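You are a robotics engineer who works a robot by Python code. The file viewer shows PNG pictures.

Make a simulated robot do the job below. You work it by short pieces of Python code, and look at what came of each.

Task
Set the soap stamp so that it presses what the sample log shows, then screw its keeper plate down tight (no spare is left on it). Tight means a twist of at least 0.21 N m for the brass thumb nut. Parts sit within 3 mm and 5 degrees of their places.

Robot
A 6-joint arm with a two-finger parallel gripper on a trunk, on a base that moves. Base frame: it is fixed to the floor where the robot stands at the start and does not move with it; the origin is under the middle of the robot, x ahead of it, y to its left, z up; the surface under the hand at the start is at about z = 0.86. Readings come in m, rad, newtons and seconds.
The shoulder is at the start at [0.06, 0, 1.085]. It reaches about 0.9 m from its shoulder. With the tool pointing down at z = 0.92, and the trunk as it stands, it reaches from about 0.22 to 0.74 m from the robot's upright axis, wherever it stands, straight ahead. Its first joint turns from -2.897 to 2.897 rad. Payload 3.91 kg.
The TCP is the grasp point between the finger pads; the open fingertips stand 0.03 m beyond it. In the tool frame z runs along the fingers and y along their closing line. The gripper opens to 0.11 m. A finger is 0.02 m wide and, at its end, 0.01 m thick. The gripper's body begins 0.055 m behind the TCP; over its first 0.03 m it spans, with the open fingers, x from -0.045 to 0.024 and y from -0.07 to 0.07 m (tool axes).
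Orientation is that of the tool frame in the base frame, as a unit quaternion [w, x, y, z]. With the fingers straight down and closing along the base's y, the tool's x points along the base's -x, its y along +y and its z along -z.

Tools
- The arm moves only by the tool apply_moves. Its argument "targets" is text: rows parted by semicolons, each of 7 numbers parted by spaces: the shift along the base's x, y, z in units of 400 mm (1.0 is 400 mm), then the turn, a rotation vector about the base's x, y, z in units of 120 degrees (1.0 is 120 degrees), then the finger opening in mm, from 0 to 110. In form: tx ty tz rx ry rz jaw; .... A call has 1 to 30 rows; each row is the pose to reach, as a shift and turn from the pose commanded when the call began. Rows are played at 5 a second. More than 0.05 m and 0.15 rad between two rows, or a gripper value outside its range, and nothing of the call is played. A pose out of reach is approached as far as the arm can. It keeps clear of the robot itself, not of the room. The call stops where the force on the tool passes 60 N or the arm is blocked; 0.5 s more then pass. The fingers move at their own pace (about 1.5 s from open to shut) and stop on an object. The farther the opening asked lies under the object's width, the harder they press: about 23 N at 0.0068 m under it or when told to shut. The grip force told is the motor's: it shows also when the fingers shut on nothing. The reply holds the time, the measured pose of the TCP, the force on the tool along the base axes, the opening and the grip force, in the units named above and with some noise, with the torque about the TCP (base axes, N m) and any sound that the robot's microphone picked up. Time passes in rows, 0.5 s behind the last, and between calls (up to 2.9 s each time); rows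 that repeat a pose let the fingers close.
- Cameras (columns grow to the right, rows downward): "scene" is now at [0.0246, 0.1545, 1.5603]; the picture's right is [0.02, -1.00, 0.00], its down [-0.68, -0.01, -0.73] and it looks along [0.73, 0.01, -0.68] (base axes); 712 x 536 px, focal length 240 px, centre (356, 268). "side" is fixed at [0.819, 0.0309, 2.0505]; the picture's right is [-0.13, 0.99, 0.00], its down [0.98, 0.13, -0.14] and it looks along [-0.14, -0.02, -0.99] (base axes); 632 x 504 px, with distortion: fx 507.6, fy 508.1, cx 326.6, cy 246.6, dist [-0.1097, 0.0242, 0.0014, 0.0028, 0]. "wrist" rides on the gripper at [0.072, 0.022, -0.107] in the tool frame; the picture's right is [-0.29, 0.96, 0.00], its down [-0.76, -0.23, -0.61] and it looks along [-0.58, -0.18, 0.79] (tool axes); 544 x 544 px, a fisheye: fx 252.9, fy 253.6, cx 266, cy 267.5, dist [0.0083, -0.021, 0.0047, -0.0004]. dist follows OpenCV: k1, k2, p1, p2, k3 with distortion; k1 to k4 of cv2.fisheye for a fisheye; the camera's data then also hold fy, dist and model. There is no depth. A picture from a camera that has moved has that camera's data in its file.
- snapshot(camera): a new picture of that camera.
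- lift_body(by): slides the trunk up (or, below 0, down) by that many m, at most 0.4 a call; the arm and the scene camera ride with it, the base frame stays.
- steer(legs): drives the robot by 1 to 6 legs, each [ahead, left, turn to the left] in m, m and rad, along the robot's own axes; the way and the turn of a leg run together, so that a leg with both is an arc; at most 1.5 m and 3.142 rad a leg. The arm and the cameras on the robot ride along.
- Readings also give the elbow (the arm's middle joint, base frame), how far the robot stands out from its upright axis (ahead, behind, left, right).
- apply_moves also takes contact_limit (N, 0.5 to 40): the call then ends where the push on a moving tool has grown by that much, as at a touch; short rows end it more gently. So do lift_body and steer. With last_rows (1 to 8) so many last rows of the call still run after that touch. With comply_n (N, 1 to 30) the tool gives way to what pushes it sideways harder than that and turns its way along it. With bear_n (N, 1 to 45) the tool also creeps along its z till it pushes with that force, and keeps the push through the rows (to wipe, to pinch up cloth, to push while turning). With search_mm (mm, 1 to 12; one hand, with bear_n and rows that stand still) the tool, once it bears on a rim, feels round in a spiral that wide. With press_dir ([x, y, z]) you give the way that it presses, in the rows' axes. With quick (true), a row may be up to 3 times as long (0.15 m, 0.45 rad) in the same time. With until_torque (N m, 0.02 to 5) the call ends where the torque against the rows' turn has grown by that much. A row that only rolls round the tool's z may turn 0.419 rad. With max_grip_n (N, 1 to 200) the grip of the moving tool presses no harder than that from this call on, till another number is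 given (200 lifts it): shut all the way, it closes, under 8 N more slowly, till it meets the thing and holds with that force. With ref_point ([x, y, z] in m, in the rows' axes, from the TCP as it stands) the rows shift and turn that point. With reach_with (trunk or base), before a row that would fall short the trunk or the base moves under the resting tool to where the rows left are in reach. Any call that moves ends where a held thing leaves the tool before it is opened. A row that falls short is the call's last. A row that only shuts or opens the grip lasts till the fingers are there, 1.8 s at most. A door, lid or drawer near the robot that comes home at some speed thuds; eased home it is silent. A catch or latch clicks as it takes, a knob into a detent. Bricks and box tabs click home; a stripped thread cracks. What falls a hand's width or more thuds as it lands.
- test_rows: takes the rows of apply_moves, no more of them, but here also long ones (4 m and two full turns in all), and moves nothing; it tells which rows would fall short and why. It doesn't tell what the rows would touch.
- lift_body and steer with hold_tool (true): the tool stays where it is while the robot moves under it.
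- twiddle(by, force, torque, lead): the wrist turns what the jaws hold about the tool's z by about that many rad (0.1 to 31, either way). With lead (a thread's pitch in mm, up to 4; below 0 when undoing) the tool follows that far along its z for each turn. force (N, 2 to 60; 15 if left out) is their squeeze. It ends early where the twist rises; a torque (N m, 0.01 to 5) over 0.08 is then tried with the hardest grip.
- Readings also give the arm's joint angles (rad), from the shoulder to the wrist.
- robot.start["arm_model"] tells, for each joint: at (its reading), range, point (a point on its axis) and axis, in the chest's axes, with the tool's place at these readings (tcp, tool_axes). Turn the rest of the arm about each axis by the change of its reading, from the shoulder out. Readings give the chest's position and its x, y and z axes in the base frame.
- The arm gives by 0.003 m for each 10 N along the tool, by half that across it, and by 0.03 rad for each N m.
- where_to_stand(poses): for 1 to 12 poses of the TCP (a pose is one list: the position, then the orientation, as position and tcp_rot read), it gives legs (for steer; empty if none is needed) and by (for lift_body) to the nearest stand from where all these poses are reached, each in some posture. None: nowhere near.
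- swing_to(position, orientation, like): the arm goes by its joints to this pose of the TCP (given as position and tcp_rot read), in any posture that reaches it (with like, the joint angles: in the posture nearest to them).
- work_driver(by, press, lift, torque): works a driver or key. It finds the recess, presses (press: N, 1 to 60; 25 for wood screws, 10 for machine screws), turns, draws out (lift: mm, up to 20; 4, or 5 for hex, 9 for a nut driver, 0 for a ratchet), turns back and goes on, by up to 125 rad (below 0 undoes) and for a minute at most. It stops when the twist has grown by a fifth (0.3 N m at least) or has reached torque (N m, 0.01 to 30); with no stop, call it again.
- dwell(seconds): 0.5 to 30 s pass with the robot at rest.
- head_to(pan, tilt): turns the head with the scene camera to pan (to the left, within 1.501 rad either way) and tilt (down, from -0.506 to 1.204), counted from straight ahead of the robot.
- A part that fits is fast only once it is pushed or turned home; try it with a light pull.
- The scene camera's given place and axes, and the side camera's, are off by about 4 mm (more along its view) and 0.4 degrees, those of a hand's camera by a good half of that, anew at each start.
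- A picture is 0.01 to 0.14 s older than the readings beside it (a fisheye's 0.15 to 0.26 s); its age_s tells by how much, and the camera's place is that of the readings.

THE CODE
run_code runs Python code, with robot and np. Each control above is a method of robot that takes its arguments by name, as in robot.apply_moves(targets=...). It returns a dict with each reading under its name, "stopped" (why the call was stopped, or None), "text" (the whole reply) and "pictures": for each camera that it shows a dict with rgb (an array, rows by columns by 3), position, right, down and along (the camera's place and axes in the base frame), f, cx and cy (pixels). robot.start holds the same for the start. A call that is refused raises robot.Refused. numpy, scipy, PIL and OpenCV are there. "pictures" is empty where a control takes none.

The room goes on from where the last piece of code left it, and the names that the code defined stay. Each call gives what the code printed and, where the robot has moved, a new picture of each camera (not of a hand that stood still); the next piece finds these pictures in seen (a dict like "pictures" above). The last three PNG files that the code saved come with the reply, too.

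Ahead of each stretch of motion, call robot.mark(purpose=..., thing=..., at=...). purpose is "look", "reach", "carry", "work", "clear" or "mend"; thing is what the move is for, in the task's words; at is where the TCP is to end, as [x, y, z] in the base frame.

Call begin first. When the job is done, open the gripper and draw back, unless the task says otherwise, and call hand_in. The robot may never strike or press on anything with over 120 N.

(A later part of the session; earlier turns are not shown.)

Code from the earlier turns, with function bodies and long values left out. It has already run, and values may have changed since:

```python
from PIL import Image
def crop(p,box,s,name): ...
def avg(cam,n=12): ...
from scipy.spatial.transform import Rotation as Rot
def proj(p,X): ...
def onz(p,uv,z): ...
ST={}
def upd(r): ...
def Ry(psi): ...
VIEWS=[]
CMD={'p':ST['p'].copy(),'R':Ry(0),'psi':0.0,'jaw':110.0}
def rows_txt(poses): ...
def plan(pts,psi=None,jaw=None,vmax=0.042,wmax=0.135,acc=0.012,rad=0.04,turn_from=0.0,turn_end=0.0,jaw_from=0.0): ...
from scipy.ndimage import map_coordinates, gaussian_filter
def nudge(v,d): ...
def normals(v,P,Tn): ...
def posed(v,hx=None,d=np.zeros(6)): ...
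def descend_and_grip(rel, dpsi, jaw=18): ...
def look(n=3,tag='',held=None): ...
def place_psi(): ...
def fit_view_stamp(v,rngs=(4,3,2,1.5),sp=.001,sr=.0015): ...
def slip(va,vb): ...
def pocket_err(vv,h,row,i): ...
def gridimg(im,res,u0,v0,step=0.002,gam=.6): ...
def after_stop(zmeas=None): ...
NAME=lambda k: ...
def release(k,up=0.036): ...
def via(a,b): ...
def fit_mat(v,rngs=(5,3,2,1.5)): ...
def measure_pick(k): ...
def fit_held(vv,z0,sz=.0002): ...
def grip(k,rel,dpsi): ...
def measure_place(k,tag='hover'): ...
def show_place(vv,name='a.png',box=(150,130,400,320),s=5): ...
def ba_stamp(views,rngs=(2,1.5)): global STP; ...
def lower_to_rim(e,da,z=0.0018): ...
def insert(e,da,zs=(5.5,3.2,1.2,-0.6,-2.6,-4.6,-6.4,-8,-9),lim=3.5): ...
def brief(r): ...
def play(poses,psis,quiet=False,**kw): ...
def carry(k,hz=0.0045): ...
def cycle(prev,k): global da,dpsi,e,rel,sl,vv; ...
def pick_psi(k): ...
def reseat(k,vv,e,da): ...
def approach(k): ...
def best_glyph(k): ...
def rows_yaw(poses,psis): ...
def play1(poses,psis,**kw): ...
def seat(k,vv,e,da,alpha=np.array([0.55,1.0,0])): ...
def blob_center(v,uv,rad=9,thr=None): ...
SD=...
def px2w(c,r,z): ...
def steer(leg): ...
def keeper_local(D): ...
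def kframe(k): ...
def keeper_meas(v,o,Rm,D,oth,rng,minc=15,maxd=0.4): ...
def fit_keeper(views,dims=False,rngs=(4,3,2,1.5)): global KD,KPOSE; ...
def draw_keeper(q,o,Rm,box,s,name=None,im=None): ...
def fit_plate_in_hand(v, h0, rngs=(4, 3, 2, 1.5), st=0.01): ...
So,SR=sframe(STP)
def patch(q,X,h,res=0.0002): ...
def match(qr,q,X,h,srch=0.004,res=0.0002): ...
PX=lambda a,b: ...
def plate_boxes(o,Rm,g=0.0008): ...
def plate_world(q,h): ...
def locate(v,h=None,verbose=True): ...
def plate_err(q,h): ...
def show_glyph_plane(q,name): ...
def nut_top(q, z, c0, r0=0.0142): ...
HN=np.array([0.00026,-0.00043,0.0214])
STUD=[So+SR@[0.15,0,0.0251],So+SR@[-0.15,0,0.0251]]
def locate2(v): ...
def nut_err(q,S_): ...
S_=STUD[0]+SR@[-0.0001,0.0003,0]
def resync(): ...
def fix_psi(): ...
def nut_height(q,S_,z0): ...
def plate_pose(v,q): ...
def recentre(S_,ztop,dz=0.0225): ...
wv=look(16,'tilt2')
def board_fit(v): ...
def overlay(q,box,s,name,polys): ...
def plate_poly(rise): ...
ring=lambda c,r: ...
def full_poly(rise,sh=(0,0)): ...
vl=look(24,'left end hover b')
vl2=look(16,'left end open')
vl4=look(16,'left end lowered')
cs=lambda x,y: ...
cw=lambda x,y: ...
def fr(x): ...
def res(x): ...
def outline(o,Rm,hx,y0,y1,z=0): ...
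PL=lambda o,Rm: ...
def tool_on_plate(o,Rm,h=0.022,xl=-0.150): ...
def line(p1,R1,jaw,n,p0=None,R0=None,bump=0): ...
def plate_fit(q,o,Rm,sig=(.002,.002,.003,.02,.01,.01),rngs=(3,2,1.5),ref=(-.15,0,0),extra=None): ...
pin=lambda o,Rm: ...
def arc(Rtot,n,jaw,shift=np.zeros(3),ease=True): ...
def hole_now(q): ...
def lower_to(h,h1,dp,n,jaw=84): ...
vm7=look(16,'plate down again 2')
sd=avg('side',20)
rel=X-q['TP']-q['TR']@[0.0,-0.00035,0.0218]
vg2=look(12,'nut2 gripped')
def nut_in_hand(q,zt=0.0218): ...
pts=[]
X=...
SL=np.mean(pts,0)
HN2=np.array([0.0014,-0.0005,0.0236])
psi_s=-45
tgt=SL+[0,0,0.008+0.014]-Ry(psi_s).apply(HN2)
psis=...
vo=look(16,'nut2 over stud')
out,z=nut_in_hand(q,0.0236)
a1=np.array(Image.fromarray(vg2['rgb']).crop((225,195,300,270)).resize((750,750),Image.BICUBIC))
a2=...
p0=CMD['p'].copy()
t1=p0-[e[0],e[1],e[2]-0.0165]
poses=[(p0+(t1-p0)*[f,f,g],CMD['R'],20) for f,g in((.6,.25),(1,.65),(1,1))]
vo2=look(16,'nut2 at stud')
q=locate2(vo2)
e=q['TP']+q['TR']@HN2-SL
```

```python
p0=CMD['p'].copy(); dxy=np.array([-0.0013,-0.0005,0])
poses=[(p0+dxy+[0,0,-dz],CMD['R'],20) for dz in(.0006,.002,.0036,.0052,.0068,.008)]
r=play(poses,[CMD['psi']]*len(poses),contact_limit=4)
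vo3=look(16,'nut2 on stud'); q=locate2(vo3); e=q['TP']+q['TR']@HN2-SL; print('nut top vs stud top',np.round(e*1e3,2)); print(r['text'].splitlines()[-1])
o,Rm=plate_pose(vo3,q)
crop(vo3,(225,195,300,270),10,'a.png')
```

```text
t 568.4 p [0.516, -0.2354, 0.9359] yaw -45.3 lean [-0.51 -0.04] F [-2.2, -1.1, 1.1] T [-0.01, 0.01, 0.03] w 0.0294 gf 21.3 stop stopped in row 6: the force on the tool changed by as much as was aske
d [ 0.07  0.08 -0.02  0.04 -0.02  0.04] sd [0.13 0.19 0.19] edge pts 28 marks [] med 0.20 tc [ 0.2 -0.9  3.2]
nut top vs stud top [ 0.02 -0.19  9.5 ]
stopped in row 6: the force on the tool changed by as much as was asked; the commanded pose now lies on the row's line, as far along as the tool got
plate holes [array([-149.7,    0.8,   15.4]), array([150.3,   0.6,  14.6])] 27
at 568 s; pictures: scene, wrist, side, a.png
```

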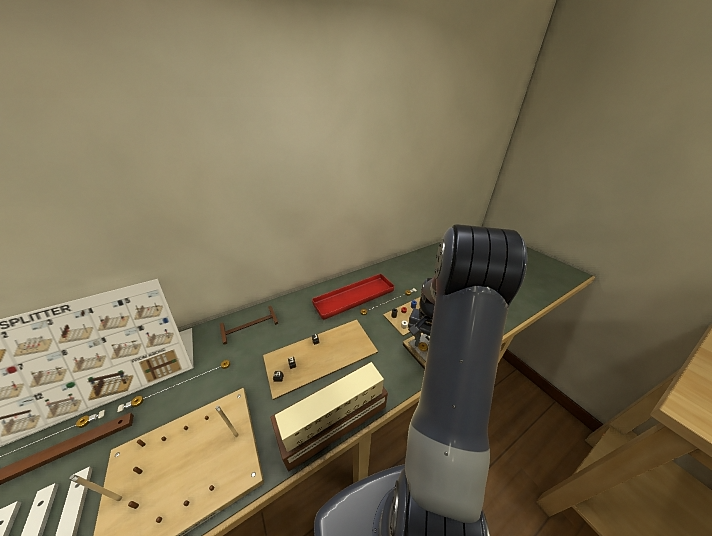

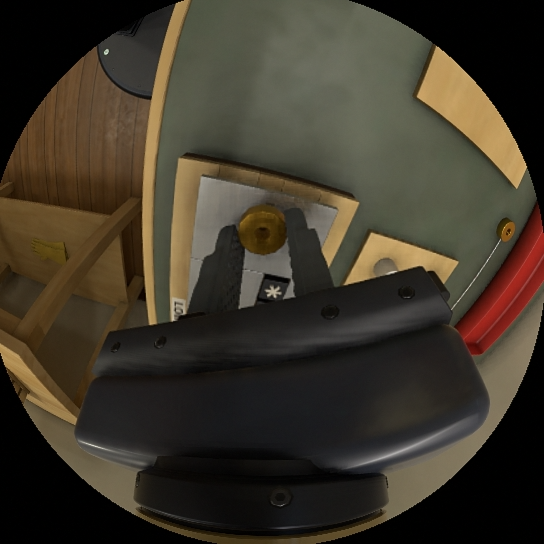

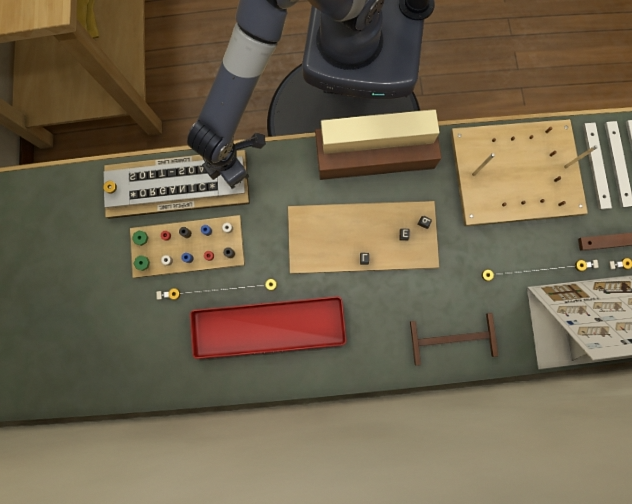

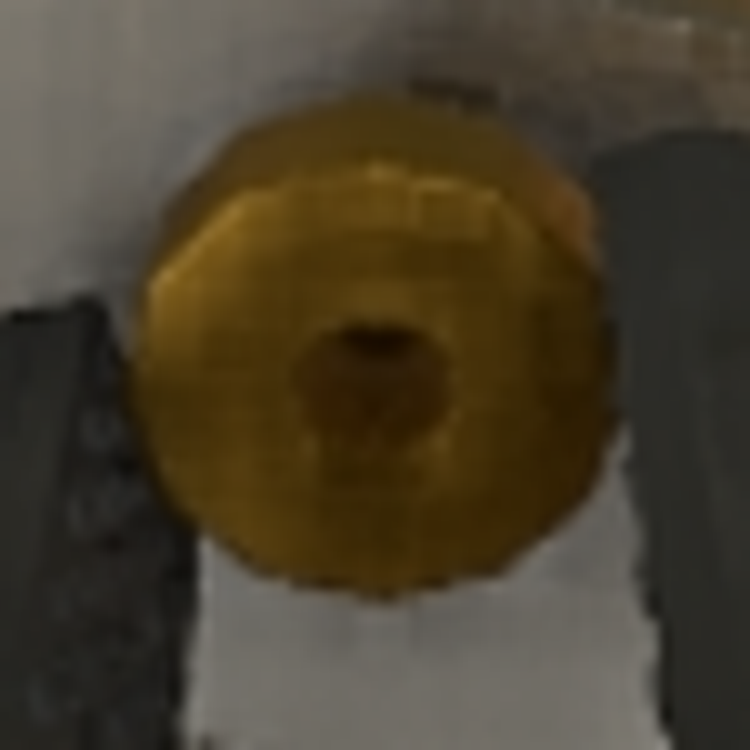

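```python
CMD['p'][2]=ST['p'][2]-0.0004
c=CMD['p']+Ry(CMD['psi']).apply(HN2)+[-0.0003,-0.0001,0]
psis=[CMD['psi']-120*k/15 for k in range(1,16)]
poses=[(c-Ry(a).apply(HN2),Ry(a),20) for a in psis]
robot.mark(purpose="work",thing="brass thumb nut",at=[float(v) for v in poses[-1][0]])
r=play1(poses,psis,bear_n=4); print(r['text'])
vo4=look(16,'nut2 started'); q=locate2(vo4); e=q['TP']+q['TR']@HN2-SL; print('nut top vs stud top',np.round(e*1e3,2))
crop(vo4,(225,195,300,270),10,'a.png')
```

```text
t 571.9 p [0.5118, -0.2359, 0.9349] yaw -165.4 lean [-0.37  0.18] F [-4.3, 0.8, 1.8] T [0.03, 0.12, 0.04] w 0.0294 gf 21.7 stop 
time_s: 571.9
position: [0.5118, -0.2359, 0.9349]
tcp_rot: [-0.002, 0.992, 0.127, -0.003]
wrist_force: [-4.3, 0.8, 1.8]
ft_torque: [0.03, 0.12, 0.04]
gripper_width: 0.0294
finger_force: 21.7
joint angles: [0.543, 0.677, 0.0, 1.625, -0.002, 0.846, 2.342]
elbow: [0.317, -0.1179, 1.3865]
joints allow a turn about the tool's z of: [0.698, -5.236]
trunk travel left (down, up): [-0.525, 0.065]
robot x, y, heading: [0.0784, -0.0111, -0.002]
stands out: [0.534, 0.296, 0.296, 0.296]
chest position: [0.0805, -0.0122, 1.0847]
chest axes: [[1.0, 0.0014, -0.0003], [-0.0014, 1.0, 0.0], [0.0003, 0.0, 1.0]]
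head pan, tilt: [-0.3, 0.62]
d [ 1.65  0.91  0.58 -0.01  3.83 10.46] sd [0.24 0.17 0.2 ] edge pts 43 marks ['labelU'] med 0.22 tc [ 0.4 -0.3 -0. ]
nut top vs stud top [-0.07  0.44  9.08]
at 572 s; pictures: scene, wrist, side, a.png
```

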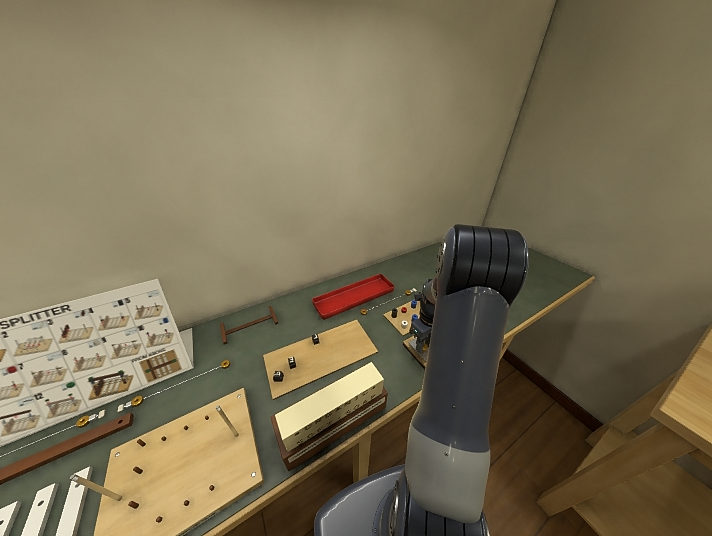

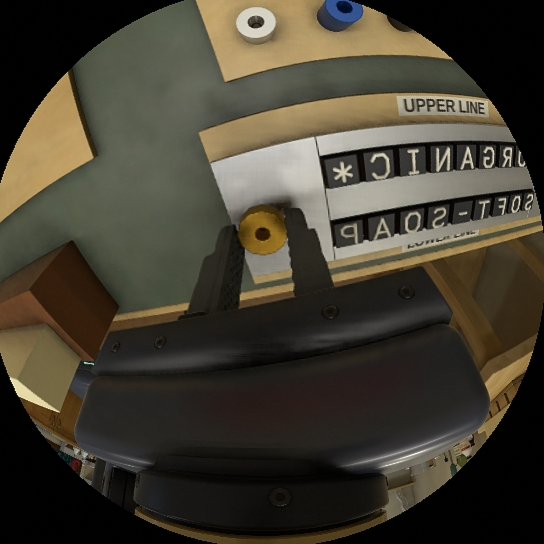

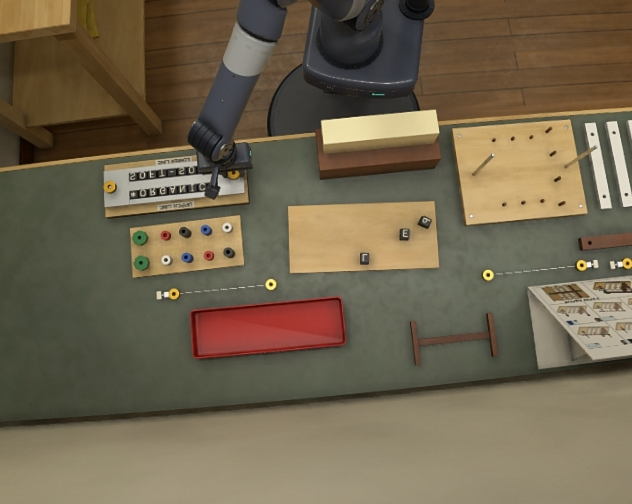

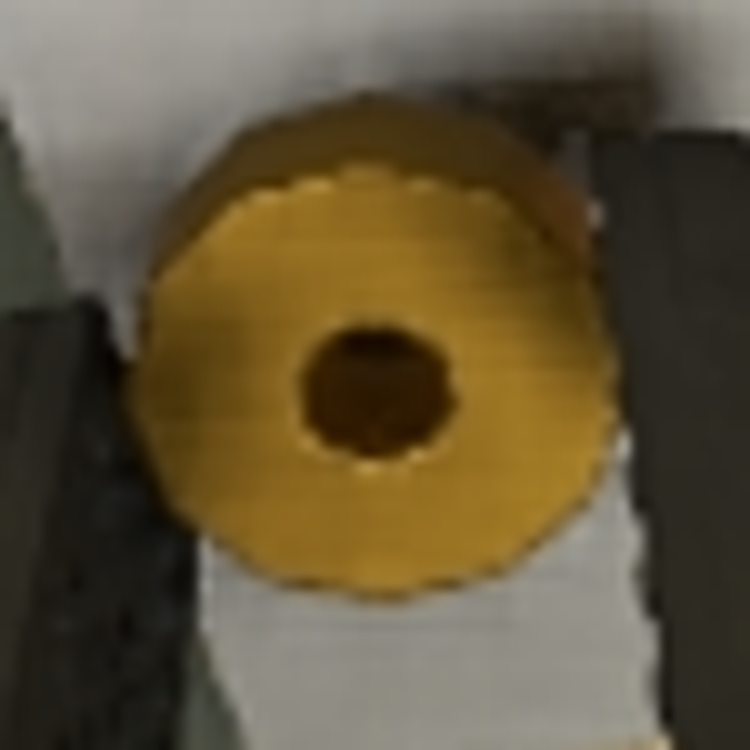

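```python
CMD['p'][2]=ST['p'][2]-0.0004
r=play1([(CMD['p'].copy(),CMD['R'],38)],[CMD['psi']])
assert ST['w']>0.036
ztop=SL[2]+0.0091
tgt=np.r_[SL[:2],ztop+0.0222]+[0,0.0004,0]
a1=CMD['psi']; psis=[a1+8*k for k in(1,2)]
poses=[(CMD['p']+(tgt-CMD['p'])*f,Ry(a),38) for f,a in zip((.6,1),psis)]
r=play1(poses,psis)
robot.mark(purpose="work",thing="brass thumb nut",at=[float(v) for v in tgt-[0,0,.004]])
r=upd(robot.twiddle(by=18.8,force=15,lead=1.3)); print(r['text']); resync(); fix_psi()
vt=look(16,'nut2 three turns'); q=locate2(vt); o,Rm=plate_pose(vt,q)
z=nut_height(q,SL,So[2]+.0303)
crop(vt,(225,195,300,270),10,'a.png')
```

```text
t 573.2 p [0.5121, -0.2358, 0.9348] yaw -165.4 lean [-0.37  0.18] F [0.7, -0.1, 0.4] T [-0.03, -0.02, 0.01] w 0.0381 gf 0.0 stop 
t 574.0 p [0.515, -0.2353, 0.9332] yaw -148.8 lean [-0.22 -0.06] F [0.3, 0.4, 0.7] T [-0.04, -0.01, -0.02] w 0.0381 gf 0.1 stop 
time_s: 639.0
position: [0.5134, -0.2339, 0.9319]
tcp_rot: [-0.003, 0.958, 0.288, 0.005]
wrist_force: [-0.6, 0.3, -0.7]
mean force: [0.26, -0.3, -0.33]
ft_torque: [0.03, 0.01, 0.01]
gripper_width: 0.0433
finger_force: 0.1
joint angles: [0.546, 0.682, 0.0, 1.632, 0.016, 0.824, 2.004]
elbow: [0.3154, -0.1184, 1.3869]
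trunk travel left (down, up): [-0.525, 0.065]
robot x, y, heading: [0.0784, -0.0111, -0.002]
stands out: [0.528, 0.296, 0.296, 0.296]
chest position: [0.0809, -0.0123, 1.0847]
chest axes: [[1.0, 0.0015, -0.0006], [-0.0015, 1.0, 0.0001], [0.0007, -0.0001, 1.0]]
head pan, tilt: [-0.3, 0.62]
fingers rolled: 18.797
strokes: 7
d [ 1.55  0.04 -0.28  0.04 -0.   -0.58] sd [0.15 0.17 0.19] edge pts 28 marks ['labelU', 'labelU', 'labelU'] med 0.35 tc [ 1.6  0.  -0.3]
plate holes [array([-150.1,    0.2,   15.5]), array([149.9,   0.7,  16.1])] 181
nut top over board 30.52 mm side miss 0.25 r 14.05 in tool [-0.9  0.1 23.4] vertex -3.8
at 639 s; pictures: scene, wrist, side, a.png
```

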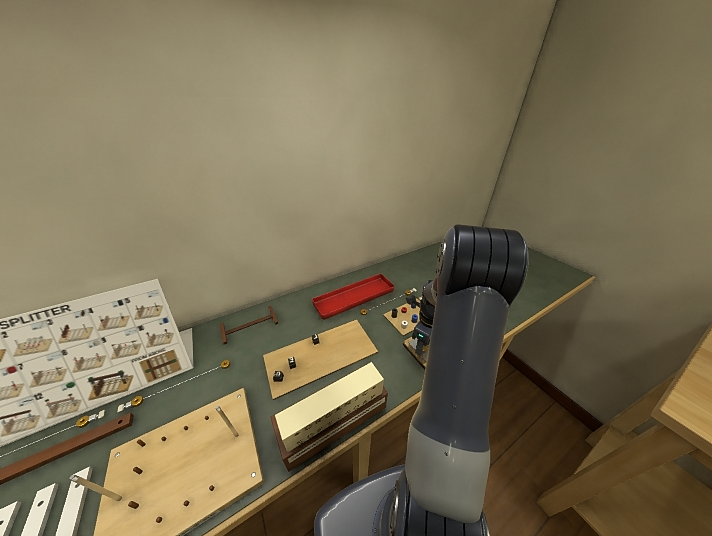

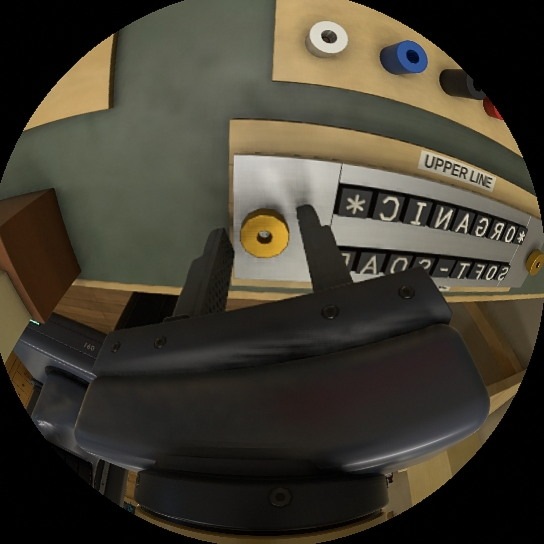

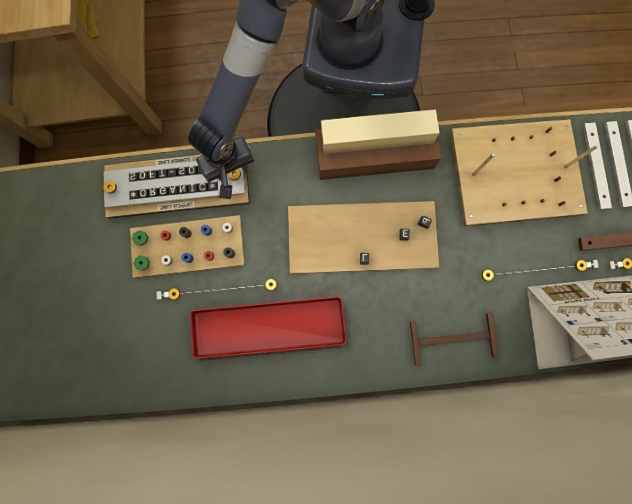

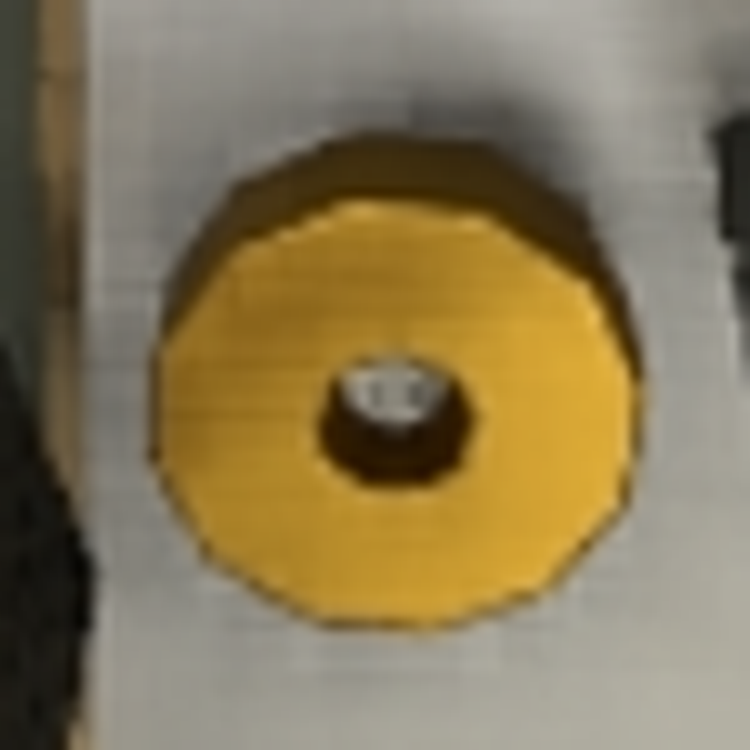

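```python
sdA=avg('side',40)
def end_shift(a,b,sgn=1):
    # rise of one end of the plate between two side pictures, from its end edge and long edges
    qs=nudge(a,SD); P=[];Tn=[]
    for t in list(np.linspace(-.042,-.022,8))+list(np.linspace(.022,.042,8)): P.append([sgn*.1702,t,.0149]);Tn.append([0,1,0])
    for t in np.linspace(.115,.165,16):
        for s2 in(-1,1): P.append([sgn*t,s2*.045,.0149]);Tn.append([1,0,0])
    for t in list(np.linspace(-.030,-.014,6))+list(np.linspace(.014,.030,6)): P.append([sgn*.1072,t,.0149]);Tn.append([0,1,0])
    L=np.array(P); P=So+L@SR.T; Tn=np.array(Tn,float)@SR.T; uv,n,ln=normals(qs,P,Tn); s=np.arange(-2,2.01,.5); out=[]
    A=a['flt']@[.4,.5,.1]; Bm=b['flt']@[.4,.5,.1]
    for i in range(len(P)):
        f=lambda I,d:map_coordinates(I,[uv[i,1]+(s+d)*n[i,1],uv[i,0]+(s+d)*n[i,0]],order=3)
        pa=f(A,0); g=(f(A,.1)-f(A,-.1))/.2; pb=f(Bm,0); c=np.linalg.lstsq(np.c_[-g,pa,np.ones(len(s))],pb,rcond=None)[0]; out.append((c[0],np.linalg.norm(g-g.mean())))
    out=np.array(out); J=np.array([((proj(qs,P+d*1e-3)-uv)*n).sum(1) for d in(SR[:,0],SR[:,1],np.array([0,0,1.]))]).T
    J[:,2]*=(sgn*L[:,0]+.106)/.256; w=np.clip(out[:,1]/40,0,1)
    x=np.linalg.lstsq(J[:,2:]*w[:,None],out[:,0]*w,rcond=None)[0]
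    print('px: end %.3f near %.3f far %.3f seam %.3f'%(out[:16,0].mean(),out[16:48:2,0].mean(),out[17:48:2,0].mean(),out[48:,0].mean()),'per mm rise',np.round([J[:16,2].mean(),J[16:48:2,2].mean(),J[17:48:2,2].mean(),J[48:,2].mean()],3),'rise mm %.2f'%x[0]); return x[0]
end_shift(sd,sdA)
tgt=CMD['p']+q['TR']@(np.array([-.0009,.0001,.0234])-[0,-.00035,.0222])*0.8
r=play([(tgt,Ry(CMD['psi']),CMD['jaw'])],[CMD['psi']])
r=upd(robot.twiddle(by=6.3,force=15,lead=1.25)); print(r['text']); resync(); fix_psi()
sdB=avg('side',40); end_shift(sdA,sdB)
vt2=look(16,'nut2 four turns'); q=locate2(vt2); o,Rm=plate_pose(vt2,q); z=nut_height(q,SL,So[2]+.0293)
```

```text
px: end -0.003 near -0.005 far 0.000 seam -0.001 per mm rise [0.191 0.133 0.106 0.131] rise mm -0.01
t 639.4 p [0.5128, -0.2352, 0.9312] yaw -146.5 lean [0.45 0.49] F [-1.0, -0.1, -0.6] T [-0.01, 0.0, 0.0] w 0.0433 gf 0.1 stop 
time_s: 664.6
position: [0.5138, -0.2349, 0.9296]
tcp_rot: [-0.001, 0.96, 0.279, 0.007]
wrist_force: [0.1, -0.4, -0.1]
mean force: [0.33, -0.12, 0.1]
ft_torque: [-0.02, 0.0, -0.02]
gripper_width: 0.0431
finger_force: 0.1
joint angles: [0.545, 0.686, 0.0, 1.635, 0.014, 0.812, 2.025]
elbow: [0.3164, -0.1206, 1.3844]
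trunk travel left (down, up): [-0.525, 0.065]
robot x, y, heading: [0.0784, -0.0111, -0.002]
stands out: [0.528, 0.296, 0.296, 0.296]
chest position: [0.0809, -0.0123, 1.0847]
chest axes: [[1.0, 0.0015, -0.0007], [-0.0015, 1.0, 0.0001], [0.0007, -0.0001, 1.0]]
head pan, tilt: [-0.3, 0.62]
fingers rolled: 6.301
strokes: 3
px: end 0.207 near -0.010 far -0.115 seam 0.006 per mm rise [0.191 0.133 0.106 0.131] rise mm 0.41
d [ 0.92  0.82 -0.63  0.41  0.36 -0.41] sd [0.15 0.16 0.2 ] edge pts 27 marks ['labelU', 'labelU', 'labelU'] med 0.37 tc [ 0.9  0.8 -0.6]
plate holes [array([-150.2,   -0.3,   14.4]), array([149.8,   1.1,  16.5])] 178
nut top over board 29.23 mm side miss 0.16 r 14.06 in tool [-0.7  0.1 22. ] vertex -4.0
at 665 s; pictures: scene, wrist, side
```

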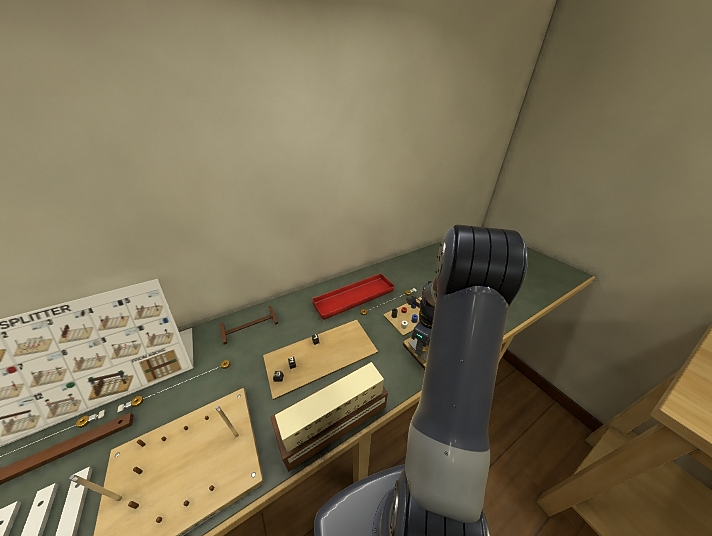

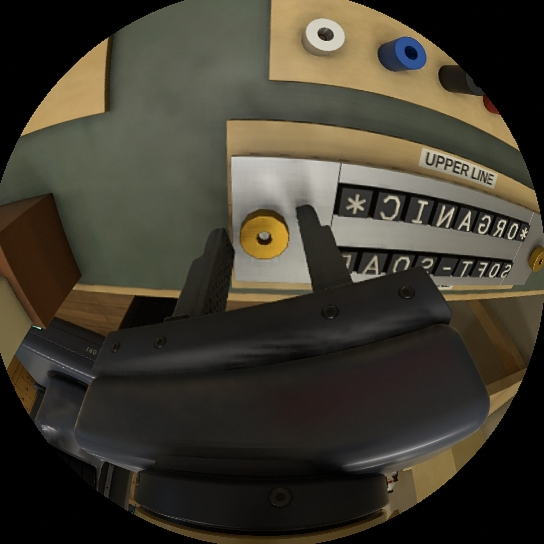

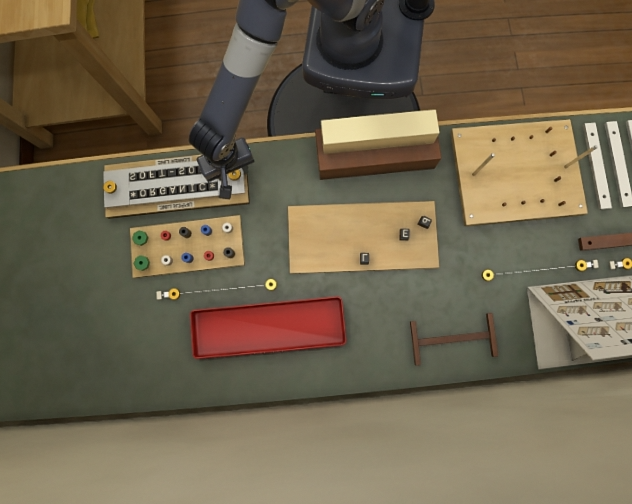

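```python
p0=CMD['p'].copy(); tg=np.r_[S_[:2],So[2]+.0305+.0222]; hv=tg+[0,0,.016]
robot.mark(purpose="reach",thing="brass thumb nut",at=[float(v) for v in tg])
poses,psis=plan([p0+[0,0,0.036],np.r_[hv[:2],p0[2]+0.036],hv],psi=-47.5,jaw=43,rad=0.016,turn_from=0.015,turn_end=0.008)
print(len(poses),robot.test_rows(targets=rows_txt(poses))['text'])
r=play(poses,psis)
vr1=look(16,'nut1 hover again'); q=locate2(vr1); o,Rm=plate_pose(vr1,q); z=nut_height(q,S_,So[2]+.0305)
print('stud in tool',np.round(q['TR'].T@(np.r_[S_[:2],z]-q['TP'])*1e3,2))
crop(vr1,(160,60,400,300),4,'a.png')
```

```text
16 every row is in reach
t 668.4 p [0.5842, -0.5253, 0.9439] yaw -47.6 lean [-0.54  0.49] F [-0.3, -0.4, 0.3] T [-0.01, 0.03, -0.01] w 0.0431 gf 0.0 stop 
d [-0.6   0.8   0.58  0.62  1.25 -0.  ] sd [0.15 0.1  0.14] edge pts 30 marks ['red', 'green', 'labelU', 'labelU', 'labelU', 'labelL', 'labelL', 'labelL'] med 0.27 tc [-0.6  1.6 -1.9]
plate holes [array([-149.3,    0.6,   15.3]), array([150.7,   0.9,  15.6])] 139
nut top over board 31.50 mm side miss 0.26 r 14.38 in tool [-2.  -0.8 35.3] vertex -7.9
stud in tool [-2.07 -0.59 35.27]
at 668 s; pictures: scene, wrist, side, a.png
```

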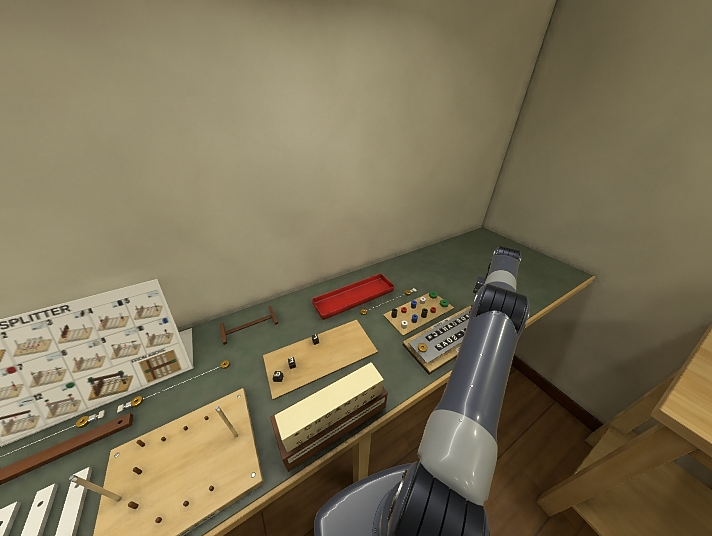

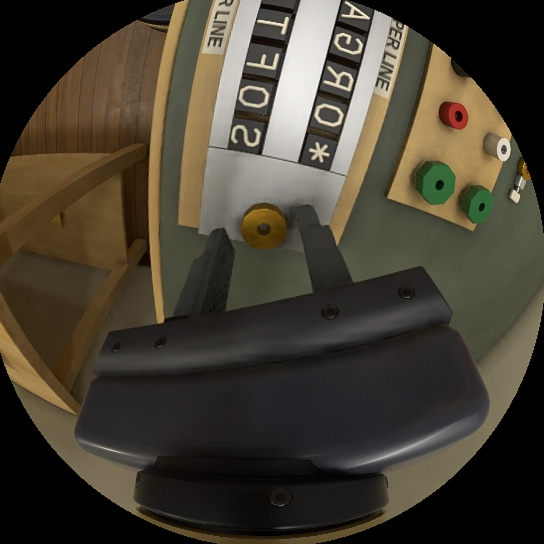

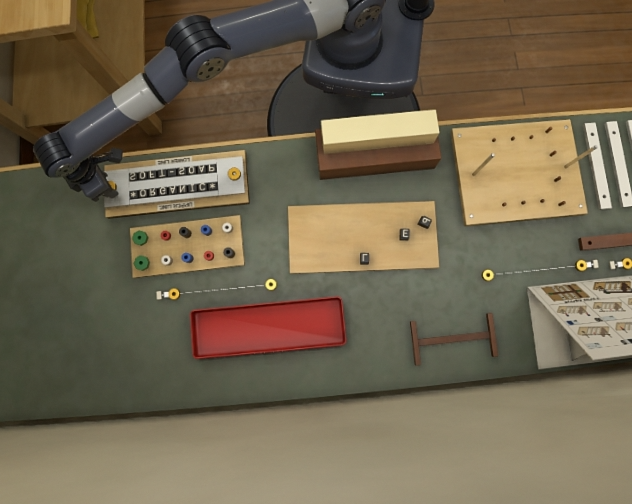

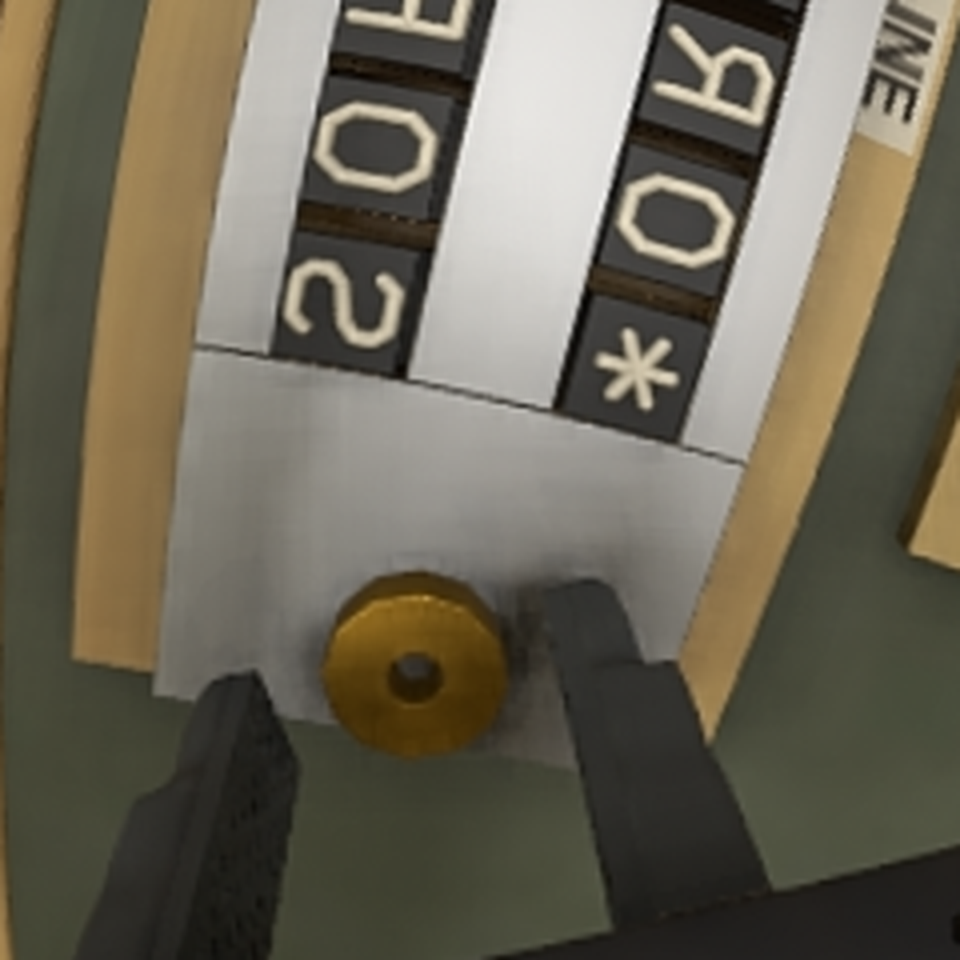

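```python
sdC=avg('side',30)
X=np.r_[S_[:2],So[2]+0.0312]
CMD['R']=Rot.from_rotvec(np.radians([0.43,0.55,0]))*Ry(CMD['psi'])
tg=X-Ry(CMD['psi']).apply([0,-0.00035,0.021])-(q['TP']-CMD['p'])*0.7
poses=line(tg,Ry(CMD['psi']),43,3)
r=play(poses,[CMD['psi']]*3,contact_limit=6)
vr2=look(12,'nut1 around'); q=locate2(vr2); e=q['TR'].T@(X-q['TP']); print('nut in tool',np.round(e*1e3,2))
assert not r['stopped'] and np.hypot(e[0],e[1]+.00035)<0.0016
robot.mark(purpose="work",thing="brass thumb nut",at=[float(v) for v in tg-[0,0,.002]])
r=upd(robot.twiddle(by=14,force=15,torque=0.3,lead=1.25)); print(r['text']); resync(); fix_psi()
vr3=look(16,'nut1 tight'); q=locate2(vr3); o,Rm=plate_pose(vr3,q); z=nut_height(q,S_,So[2]+.029)
```

```text
t 670.1 p [0.5837, -0.5264, 0.9314] yaw -47.8 lean [0.03 0.36] F [0.8, 0.1, 0.1] T [-0.01, -0.01, 0.01] w 0.0431 gf 0.0 stop 
d [ 2.56  0.28 -1.26  0.15  1.44  1.15] sd [0.14 0.09 0.12] edge pts 28 marks ['red', 'green', 'labelU', 'labelU', 'labelU', 'labelL', 'labelL'] med 0.29 tc [ 1.4  0.9 -1.1]
nut in tool [ 1.3  -1.6  21.25]
Traceback (most recent call last):
  File "code97", line 9, in <module>
    assert not r['stopped'] and np.hypot(e[0],e[1]+.00035)<0.0016
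           ^^^^^^^^^^^^^^^^^^^^^^^^^^^^^^^^^^^^^^^^^^^^^^^^^^^^^^
AssertionError
at 670 s; pictures: scene, wrist, side
```

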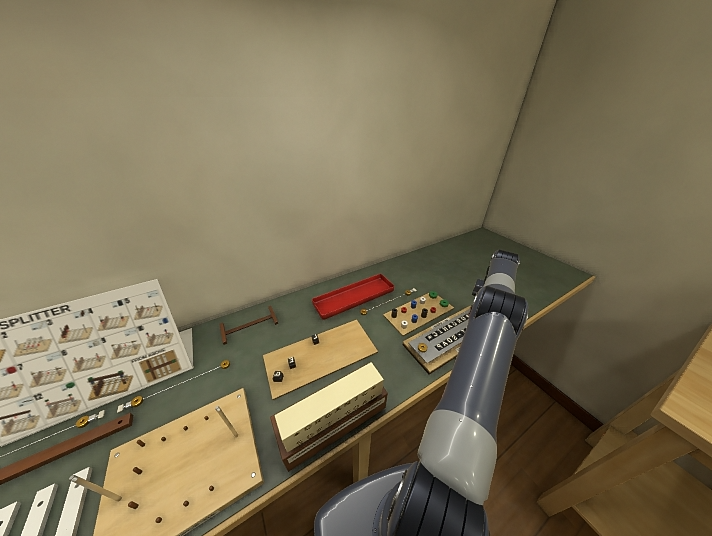

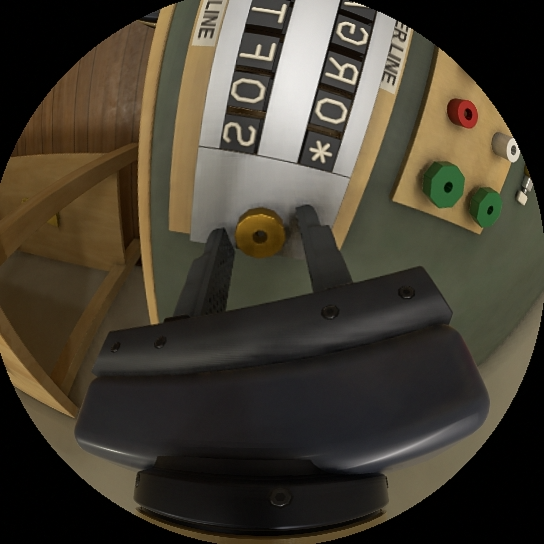

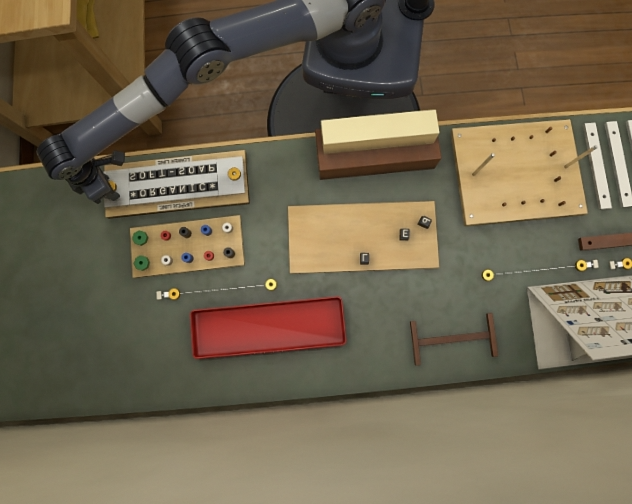

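```python
tg=CMD['p']+q['TR']@[e[0]*.75,(e[1]+.00035)*.75,0]
r=play([(tg,CMD['R'],43)],[CMD['psi']])
robot.mark(purpose="work",thing="brass thumb nut",at=[float(v) for v in tg-[0,0,.002]])
r=upd(robot.twiddle(by=14,force=15,torque=0.3,lead=1.25)); print(r['text']); resync(); fix_psi()
vr3=look(16,'nut1 tight'); q=locate2(vr3); o,Rm=plate_pose(vr3,q); z=nut_height(q,S_,So[2]+.029)
```

```text
t 670.6 p [0.5845, -0.5269, 0.9291] yaw -47.8 lean [0.03 0.36] F [-0.2, -0.9, -1.0] T [0.03, 0.0, 0.02] w 0.0431 gf 0.0 stop 
time_s: 706.7
position: [0.5833, -0.5246, 0.9285]
tcp_rot: [0.001, 0.433, 0.901, 0.002]
wrist_force: [-0.3, 0.7, 0.4]
mean force: [0.2, 0.62, -0.06]
ft_torque: [0.0, 0.01, -0.01]
gripper_width: 0.0433
finger_force: 0.1
joint angles: [0.864, 1.333, 0.0, 0.342, 0.003, 1.468, 0.035]
elbow: [0.3672, -0.2742, 1.1982]
trunk travel left (down, up): [-0.525, 0.065]
robot x, y, heading: [0.0784, -0.0111, -0.002]
stands out: [0.56, 0.296, 0.296, 0.571]
chest position: [0.0815, -0.0122, 1.0849]
chest axes: [[1.0, 0.0015, -0.0009], [-0.0015, 1.0, 0.0009], [0.0009, -0.0009, 1.0]]
head pan, tilt: [-0.3, 0.62]
fingers rolled: 6.301
strokes: 5
stopped: the twist at the wrist rose to the torque asked for
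d [ 0.46 -1.16  0.57  0.73  1.43 -0.85] sd [0.14 0.1  0.13] edge pts 29 marks ['green', 'labelU', 'labelU', 'labelU', 'labelL', 'labelL'] med 0.33 tc [ 0.5 -1.2  0.6]
plate holes [array([-149.4,    1.1,   15. ]), array([150.6,  -0.1,  15.4])] 128
nut top over board 31.33 mm side miss 0.27 r 14.76 in tool [-0.5 -0.2 20. ] vertex -0.6
at 707 s; pictures: scene, wrist, side
```

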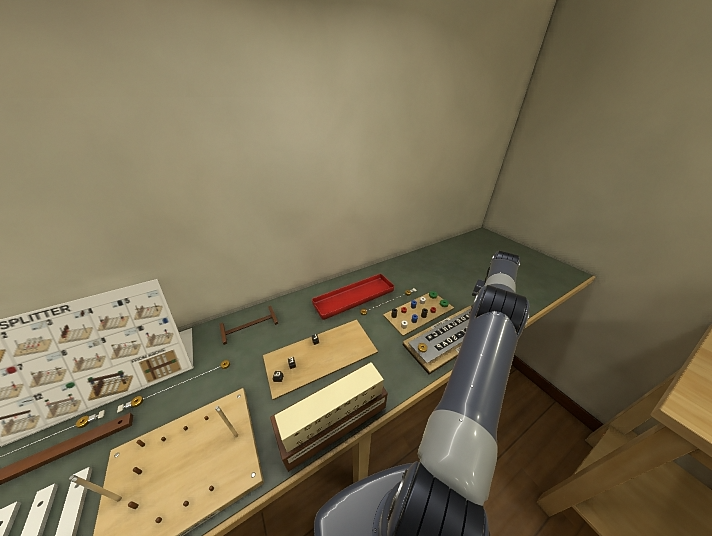

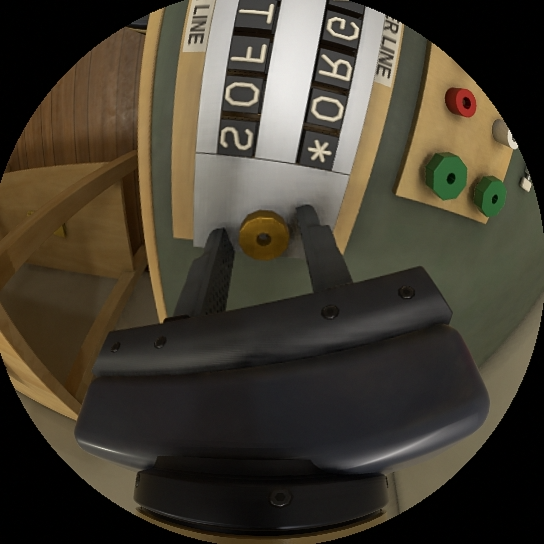

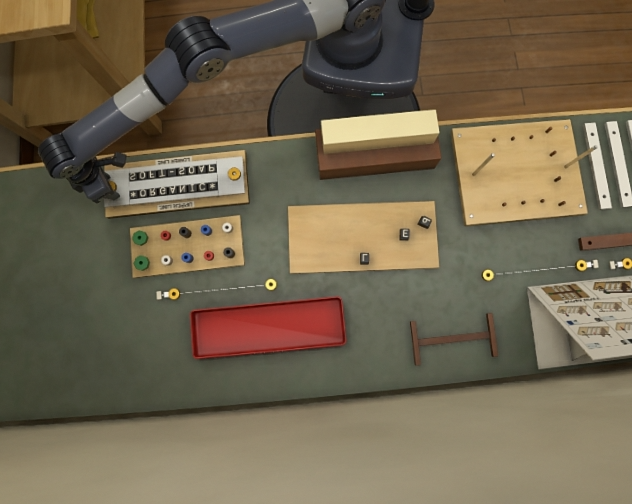

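```python
def nutcrop(v,g=1.8):
    f=v['flt']; m=((f[...,0]-f[...,2])>35)&(f[...,0]>1.15*f[...,1]); sub=np.zeros_like(m); sub[200:270,232:296]=m[200:270,232:296]; yy,xx=np.nonzero(sub); cx,cy=int(round((xx.min()+xx.max())/2)),int(yy.max()-22)
    return np.array(Image.fromarray(np.clip(f*g,0,255).astype(np.uint8)).crop((cx-16,cy-16,cx+16,cy+16)).resize((480,480),Image.BICUBIC))
ims=[nutcrop(v) for v in(VIEWS[102],wv,vr2,vr3)]+[nutcrop(v,1) for v in(vt,vt2)]
Image.fromarray(np.vstack([np.hstack(ims[:3]),np.hstack(ims[3:])])).save('a.png')
sdD=avg('side',40)
print('left end, C->D'); end_shift(sdC,sdD,-1)
crop(sdD,(90,135,280,230),7,'b.png')
```

```text
left end, C->D
px: end 0.017 near -0.068 far -0.089 seam 0.024 per mm rise [0.068 0.135 0.108 0.071] rise mm -0.41
at 707 s; pictures: a.png, b.png
```

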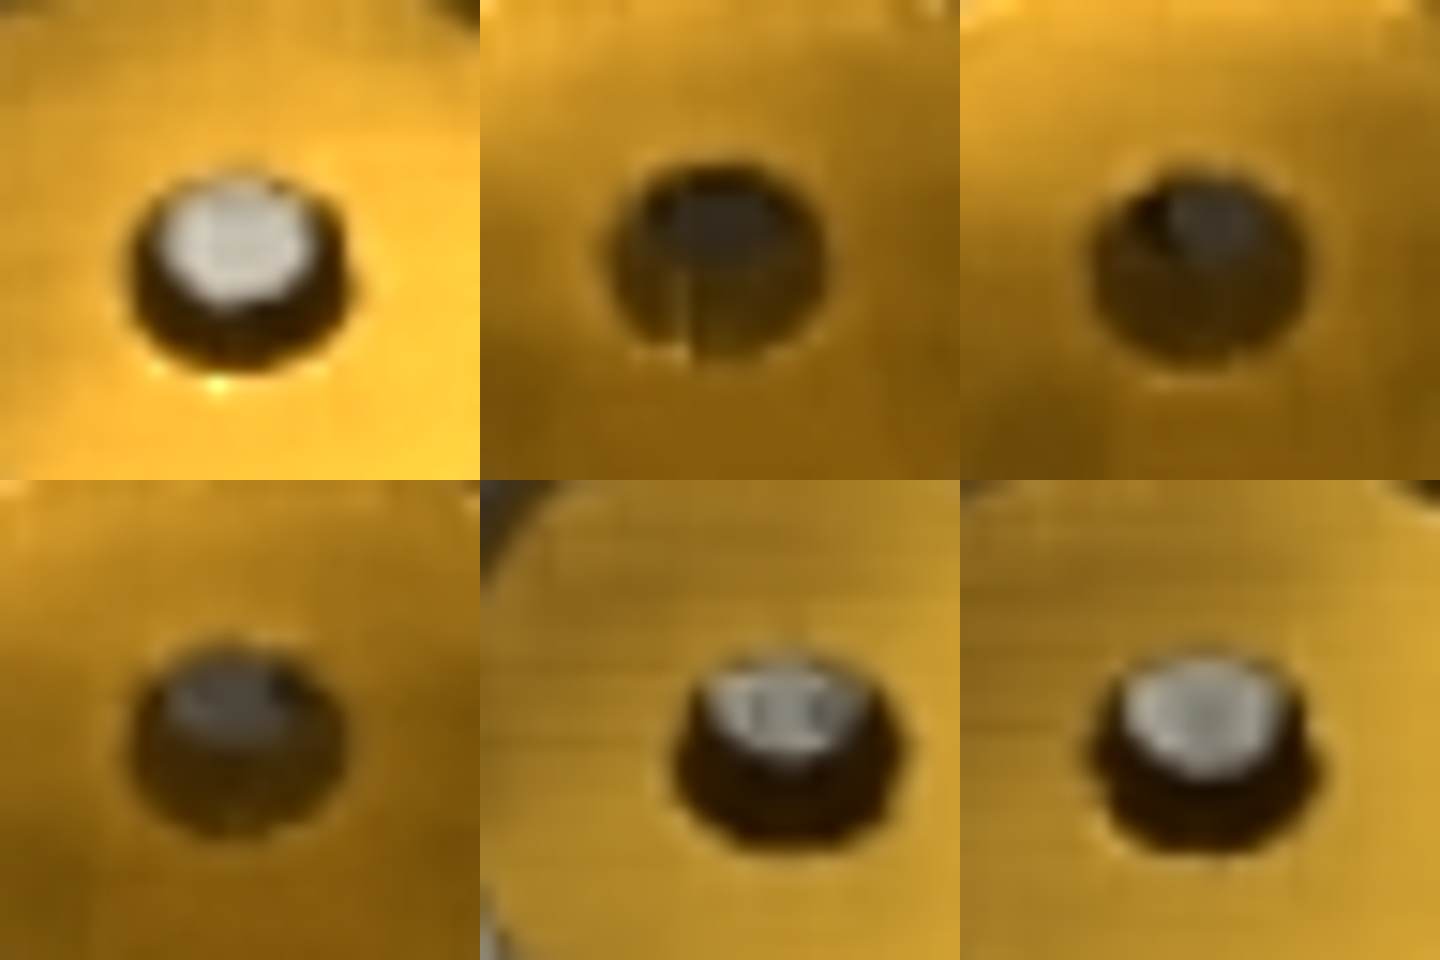

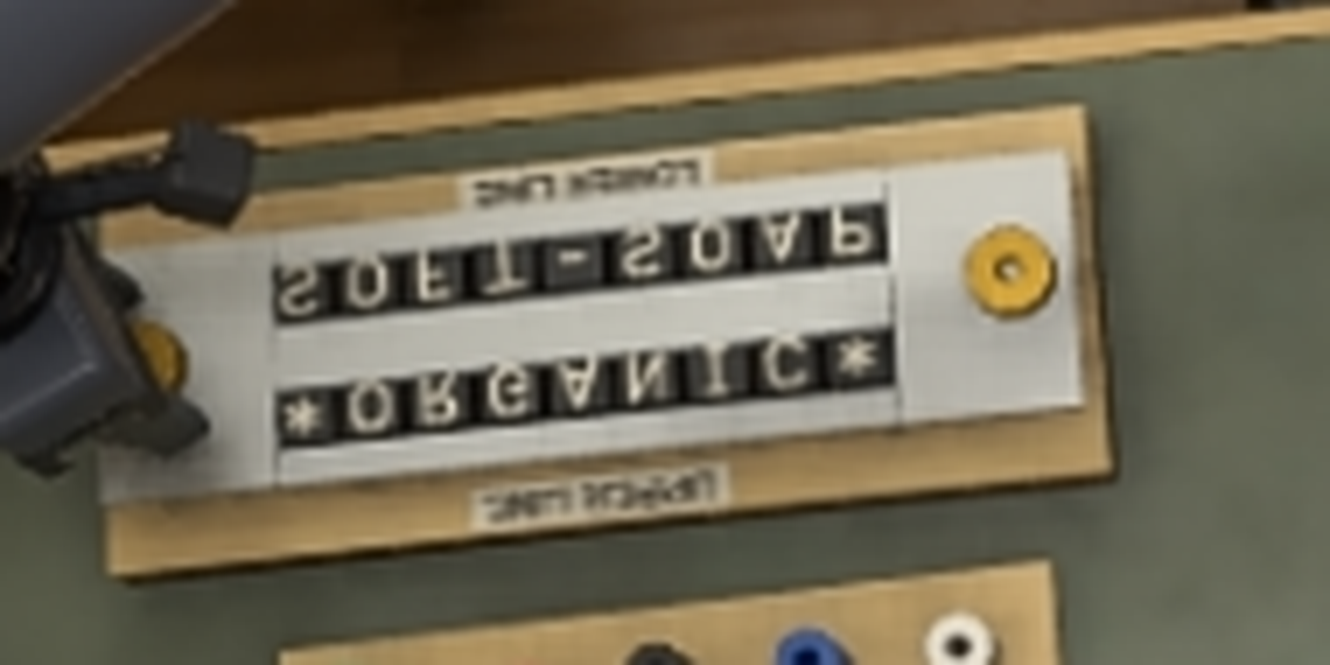

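```python
p0=CMD['p'].copy(); tg=np.r_[SL[:2],So[2]+.0293+.021]; hv=tg+[0,0,.016]
robot.mark(purpose="reach",thing="brass thumb nut",at=[float(v) for v in tg])
assert ST['w']>0.04
poses,psis=plan([p0+[0,0,0.036],np.r_[hv[:2],p0[2]+0.036],hv],psi=-50,jaw=43,rad=0.016,turn_from=0.015,turn_end=0.008)
r=play(poses,psis)
vq1=look(16,'nut2 hover again'); q=locate2(vq1); o,Rm=plate_pose(vq1,q)
X=np.r_[SL[:2],So[2]+.0293]; print('nut in tool',np.round(q['TR'].T@(X-q['TP'])*1e3,2))
sdE=avg('side',40); print('A->B'); end_shift(sdA,sdB); print('A->E'); end_shift(sdA,sdE); print('B->E'); end_shift(sdB,sdE)
crop(sdE,(90,135,280,230),7,'b.png')
```

```text
t 710.0 p [0.5154, -0.2357, 0.9418] yaw -49.9 lean [0.46 0.17] F [-0.2, -1.0, 0.3] T [0.01, 0.01, -0.03] w 0.0433 gf 0.1 stop 
d [ 0.47  1.    1.23  0.13 -0.06  0.1 ] sd [0.14 0.2  0.24] edge pts 25 marks [] med 0.29 tc [ 1.4 -0.2 -1. ]
plate holes [array([-149. ,    0.5,   13. ]), array([151. ,   0.5,  14.3])] 34
nut in tool [ 1.14 -1.21 36.03]
A->B
px: end 0.207 near -0.010 far -0.115 seam 0.006 per mm rise [0.191 0.133 0.106 0.131] rise mm 0.41
A->E
px: end 0.154 near 0.238 far 0.150 seam 0.000 per mm rise [0.191 0.133 0.106 0.131] rise mm 0.84
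B->E
px: end -0.057 near 0.221 far 0.230 seam -0.007 per mm rise [0.191 0.133 0.106 0.131] rise mm 0.36
at 710 s; pictures: scene, wrist, side, b.png
```

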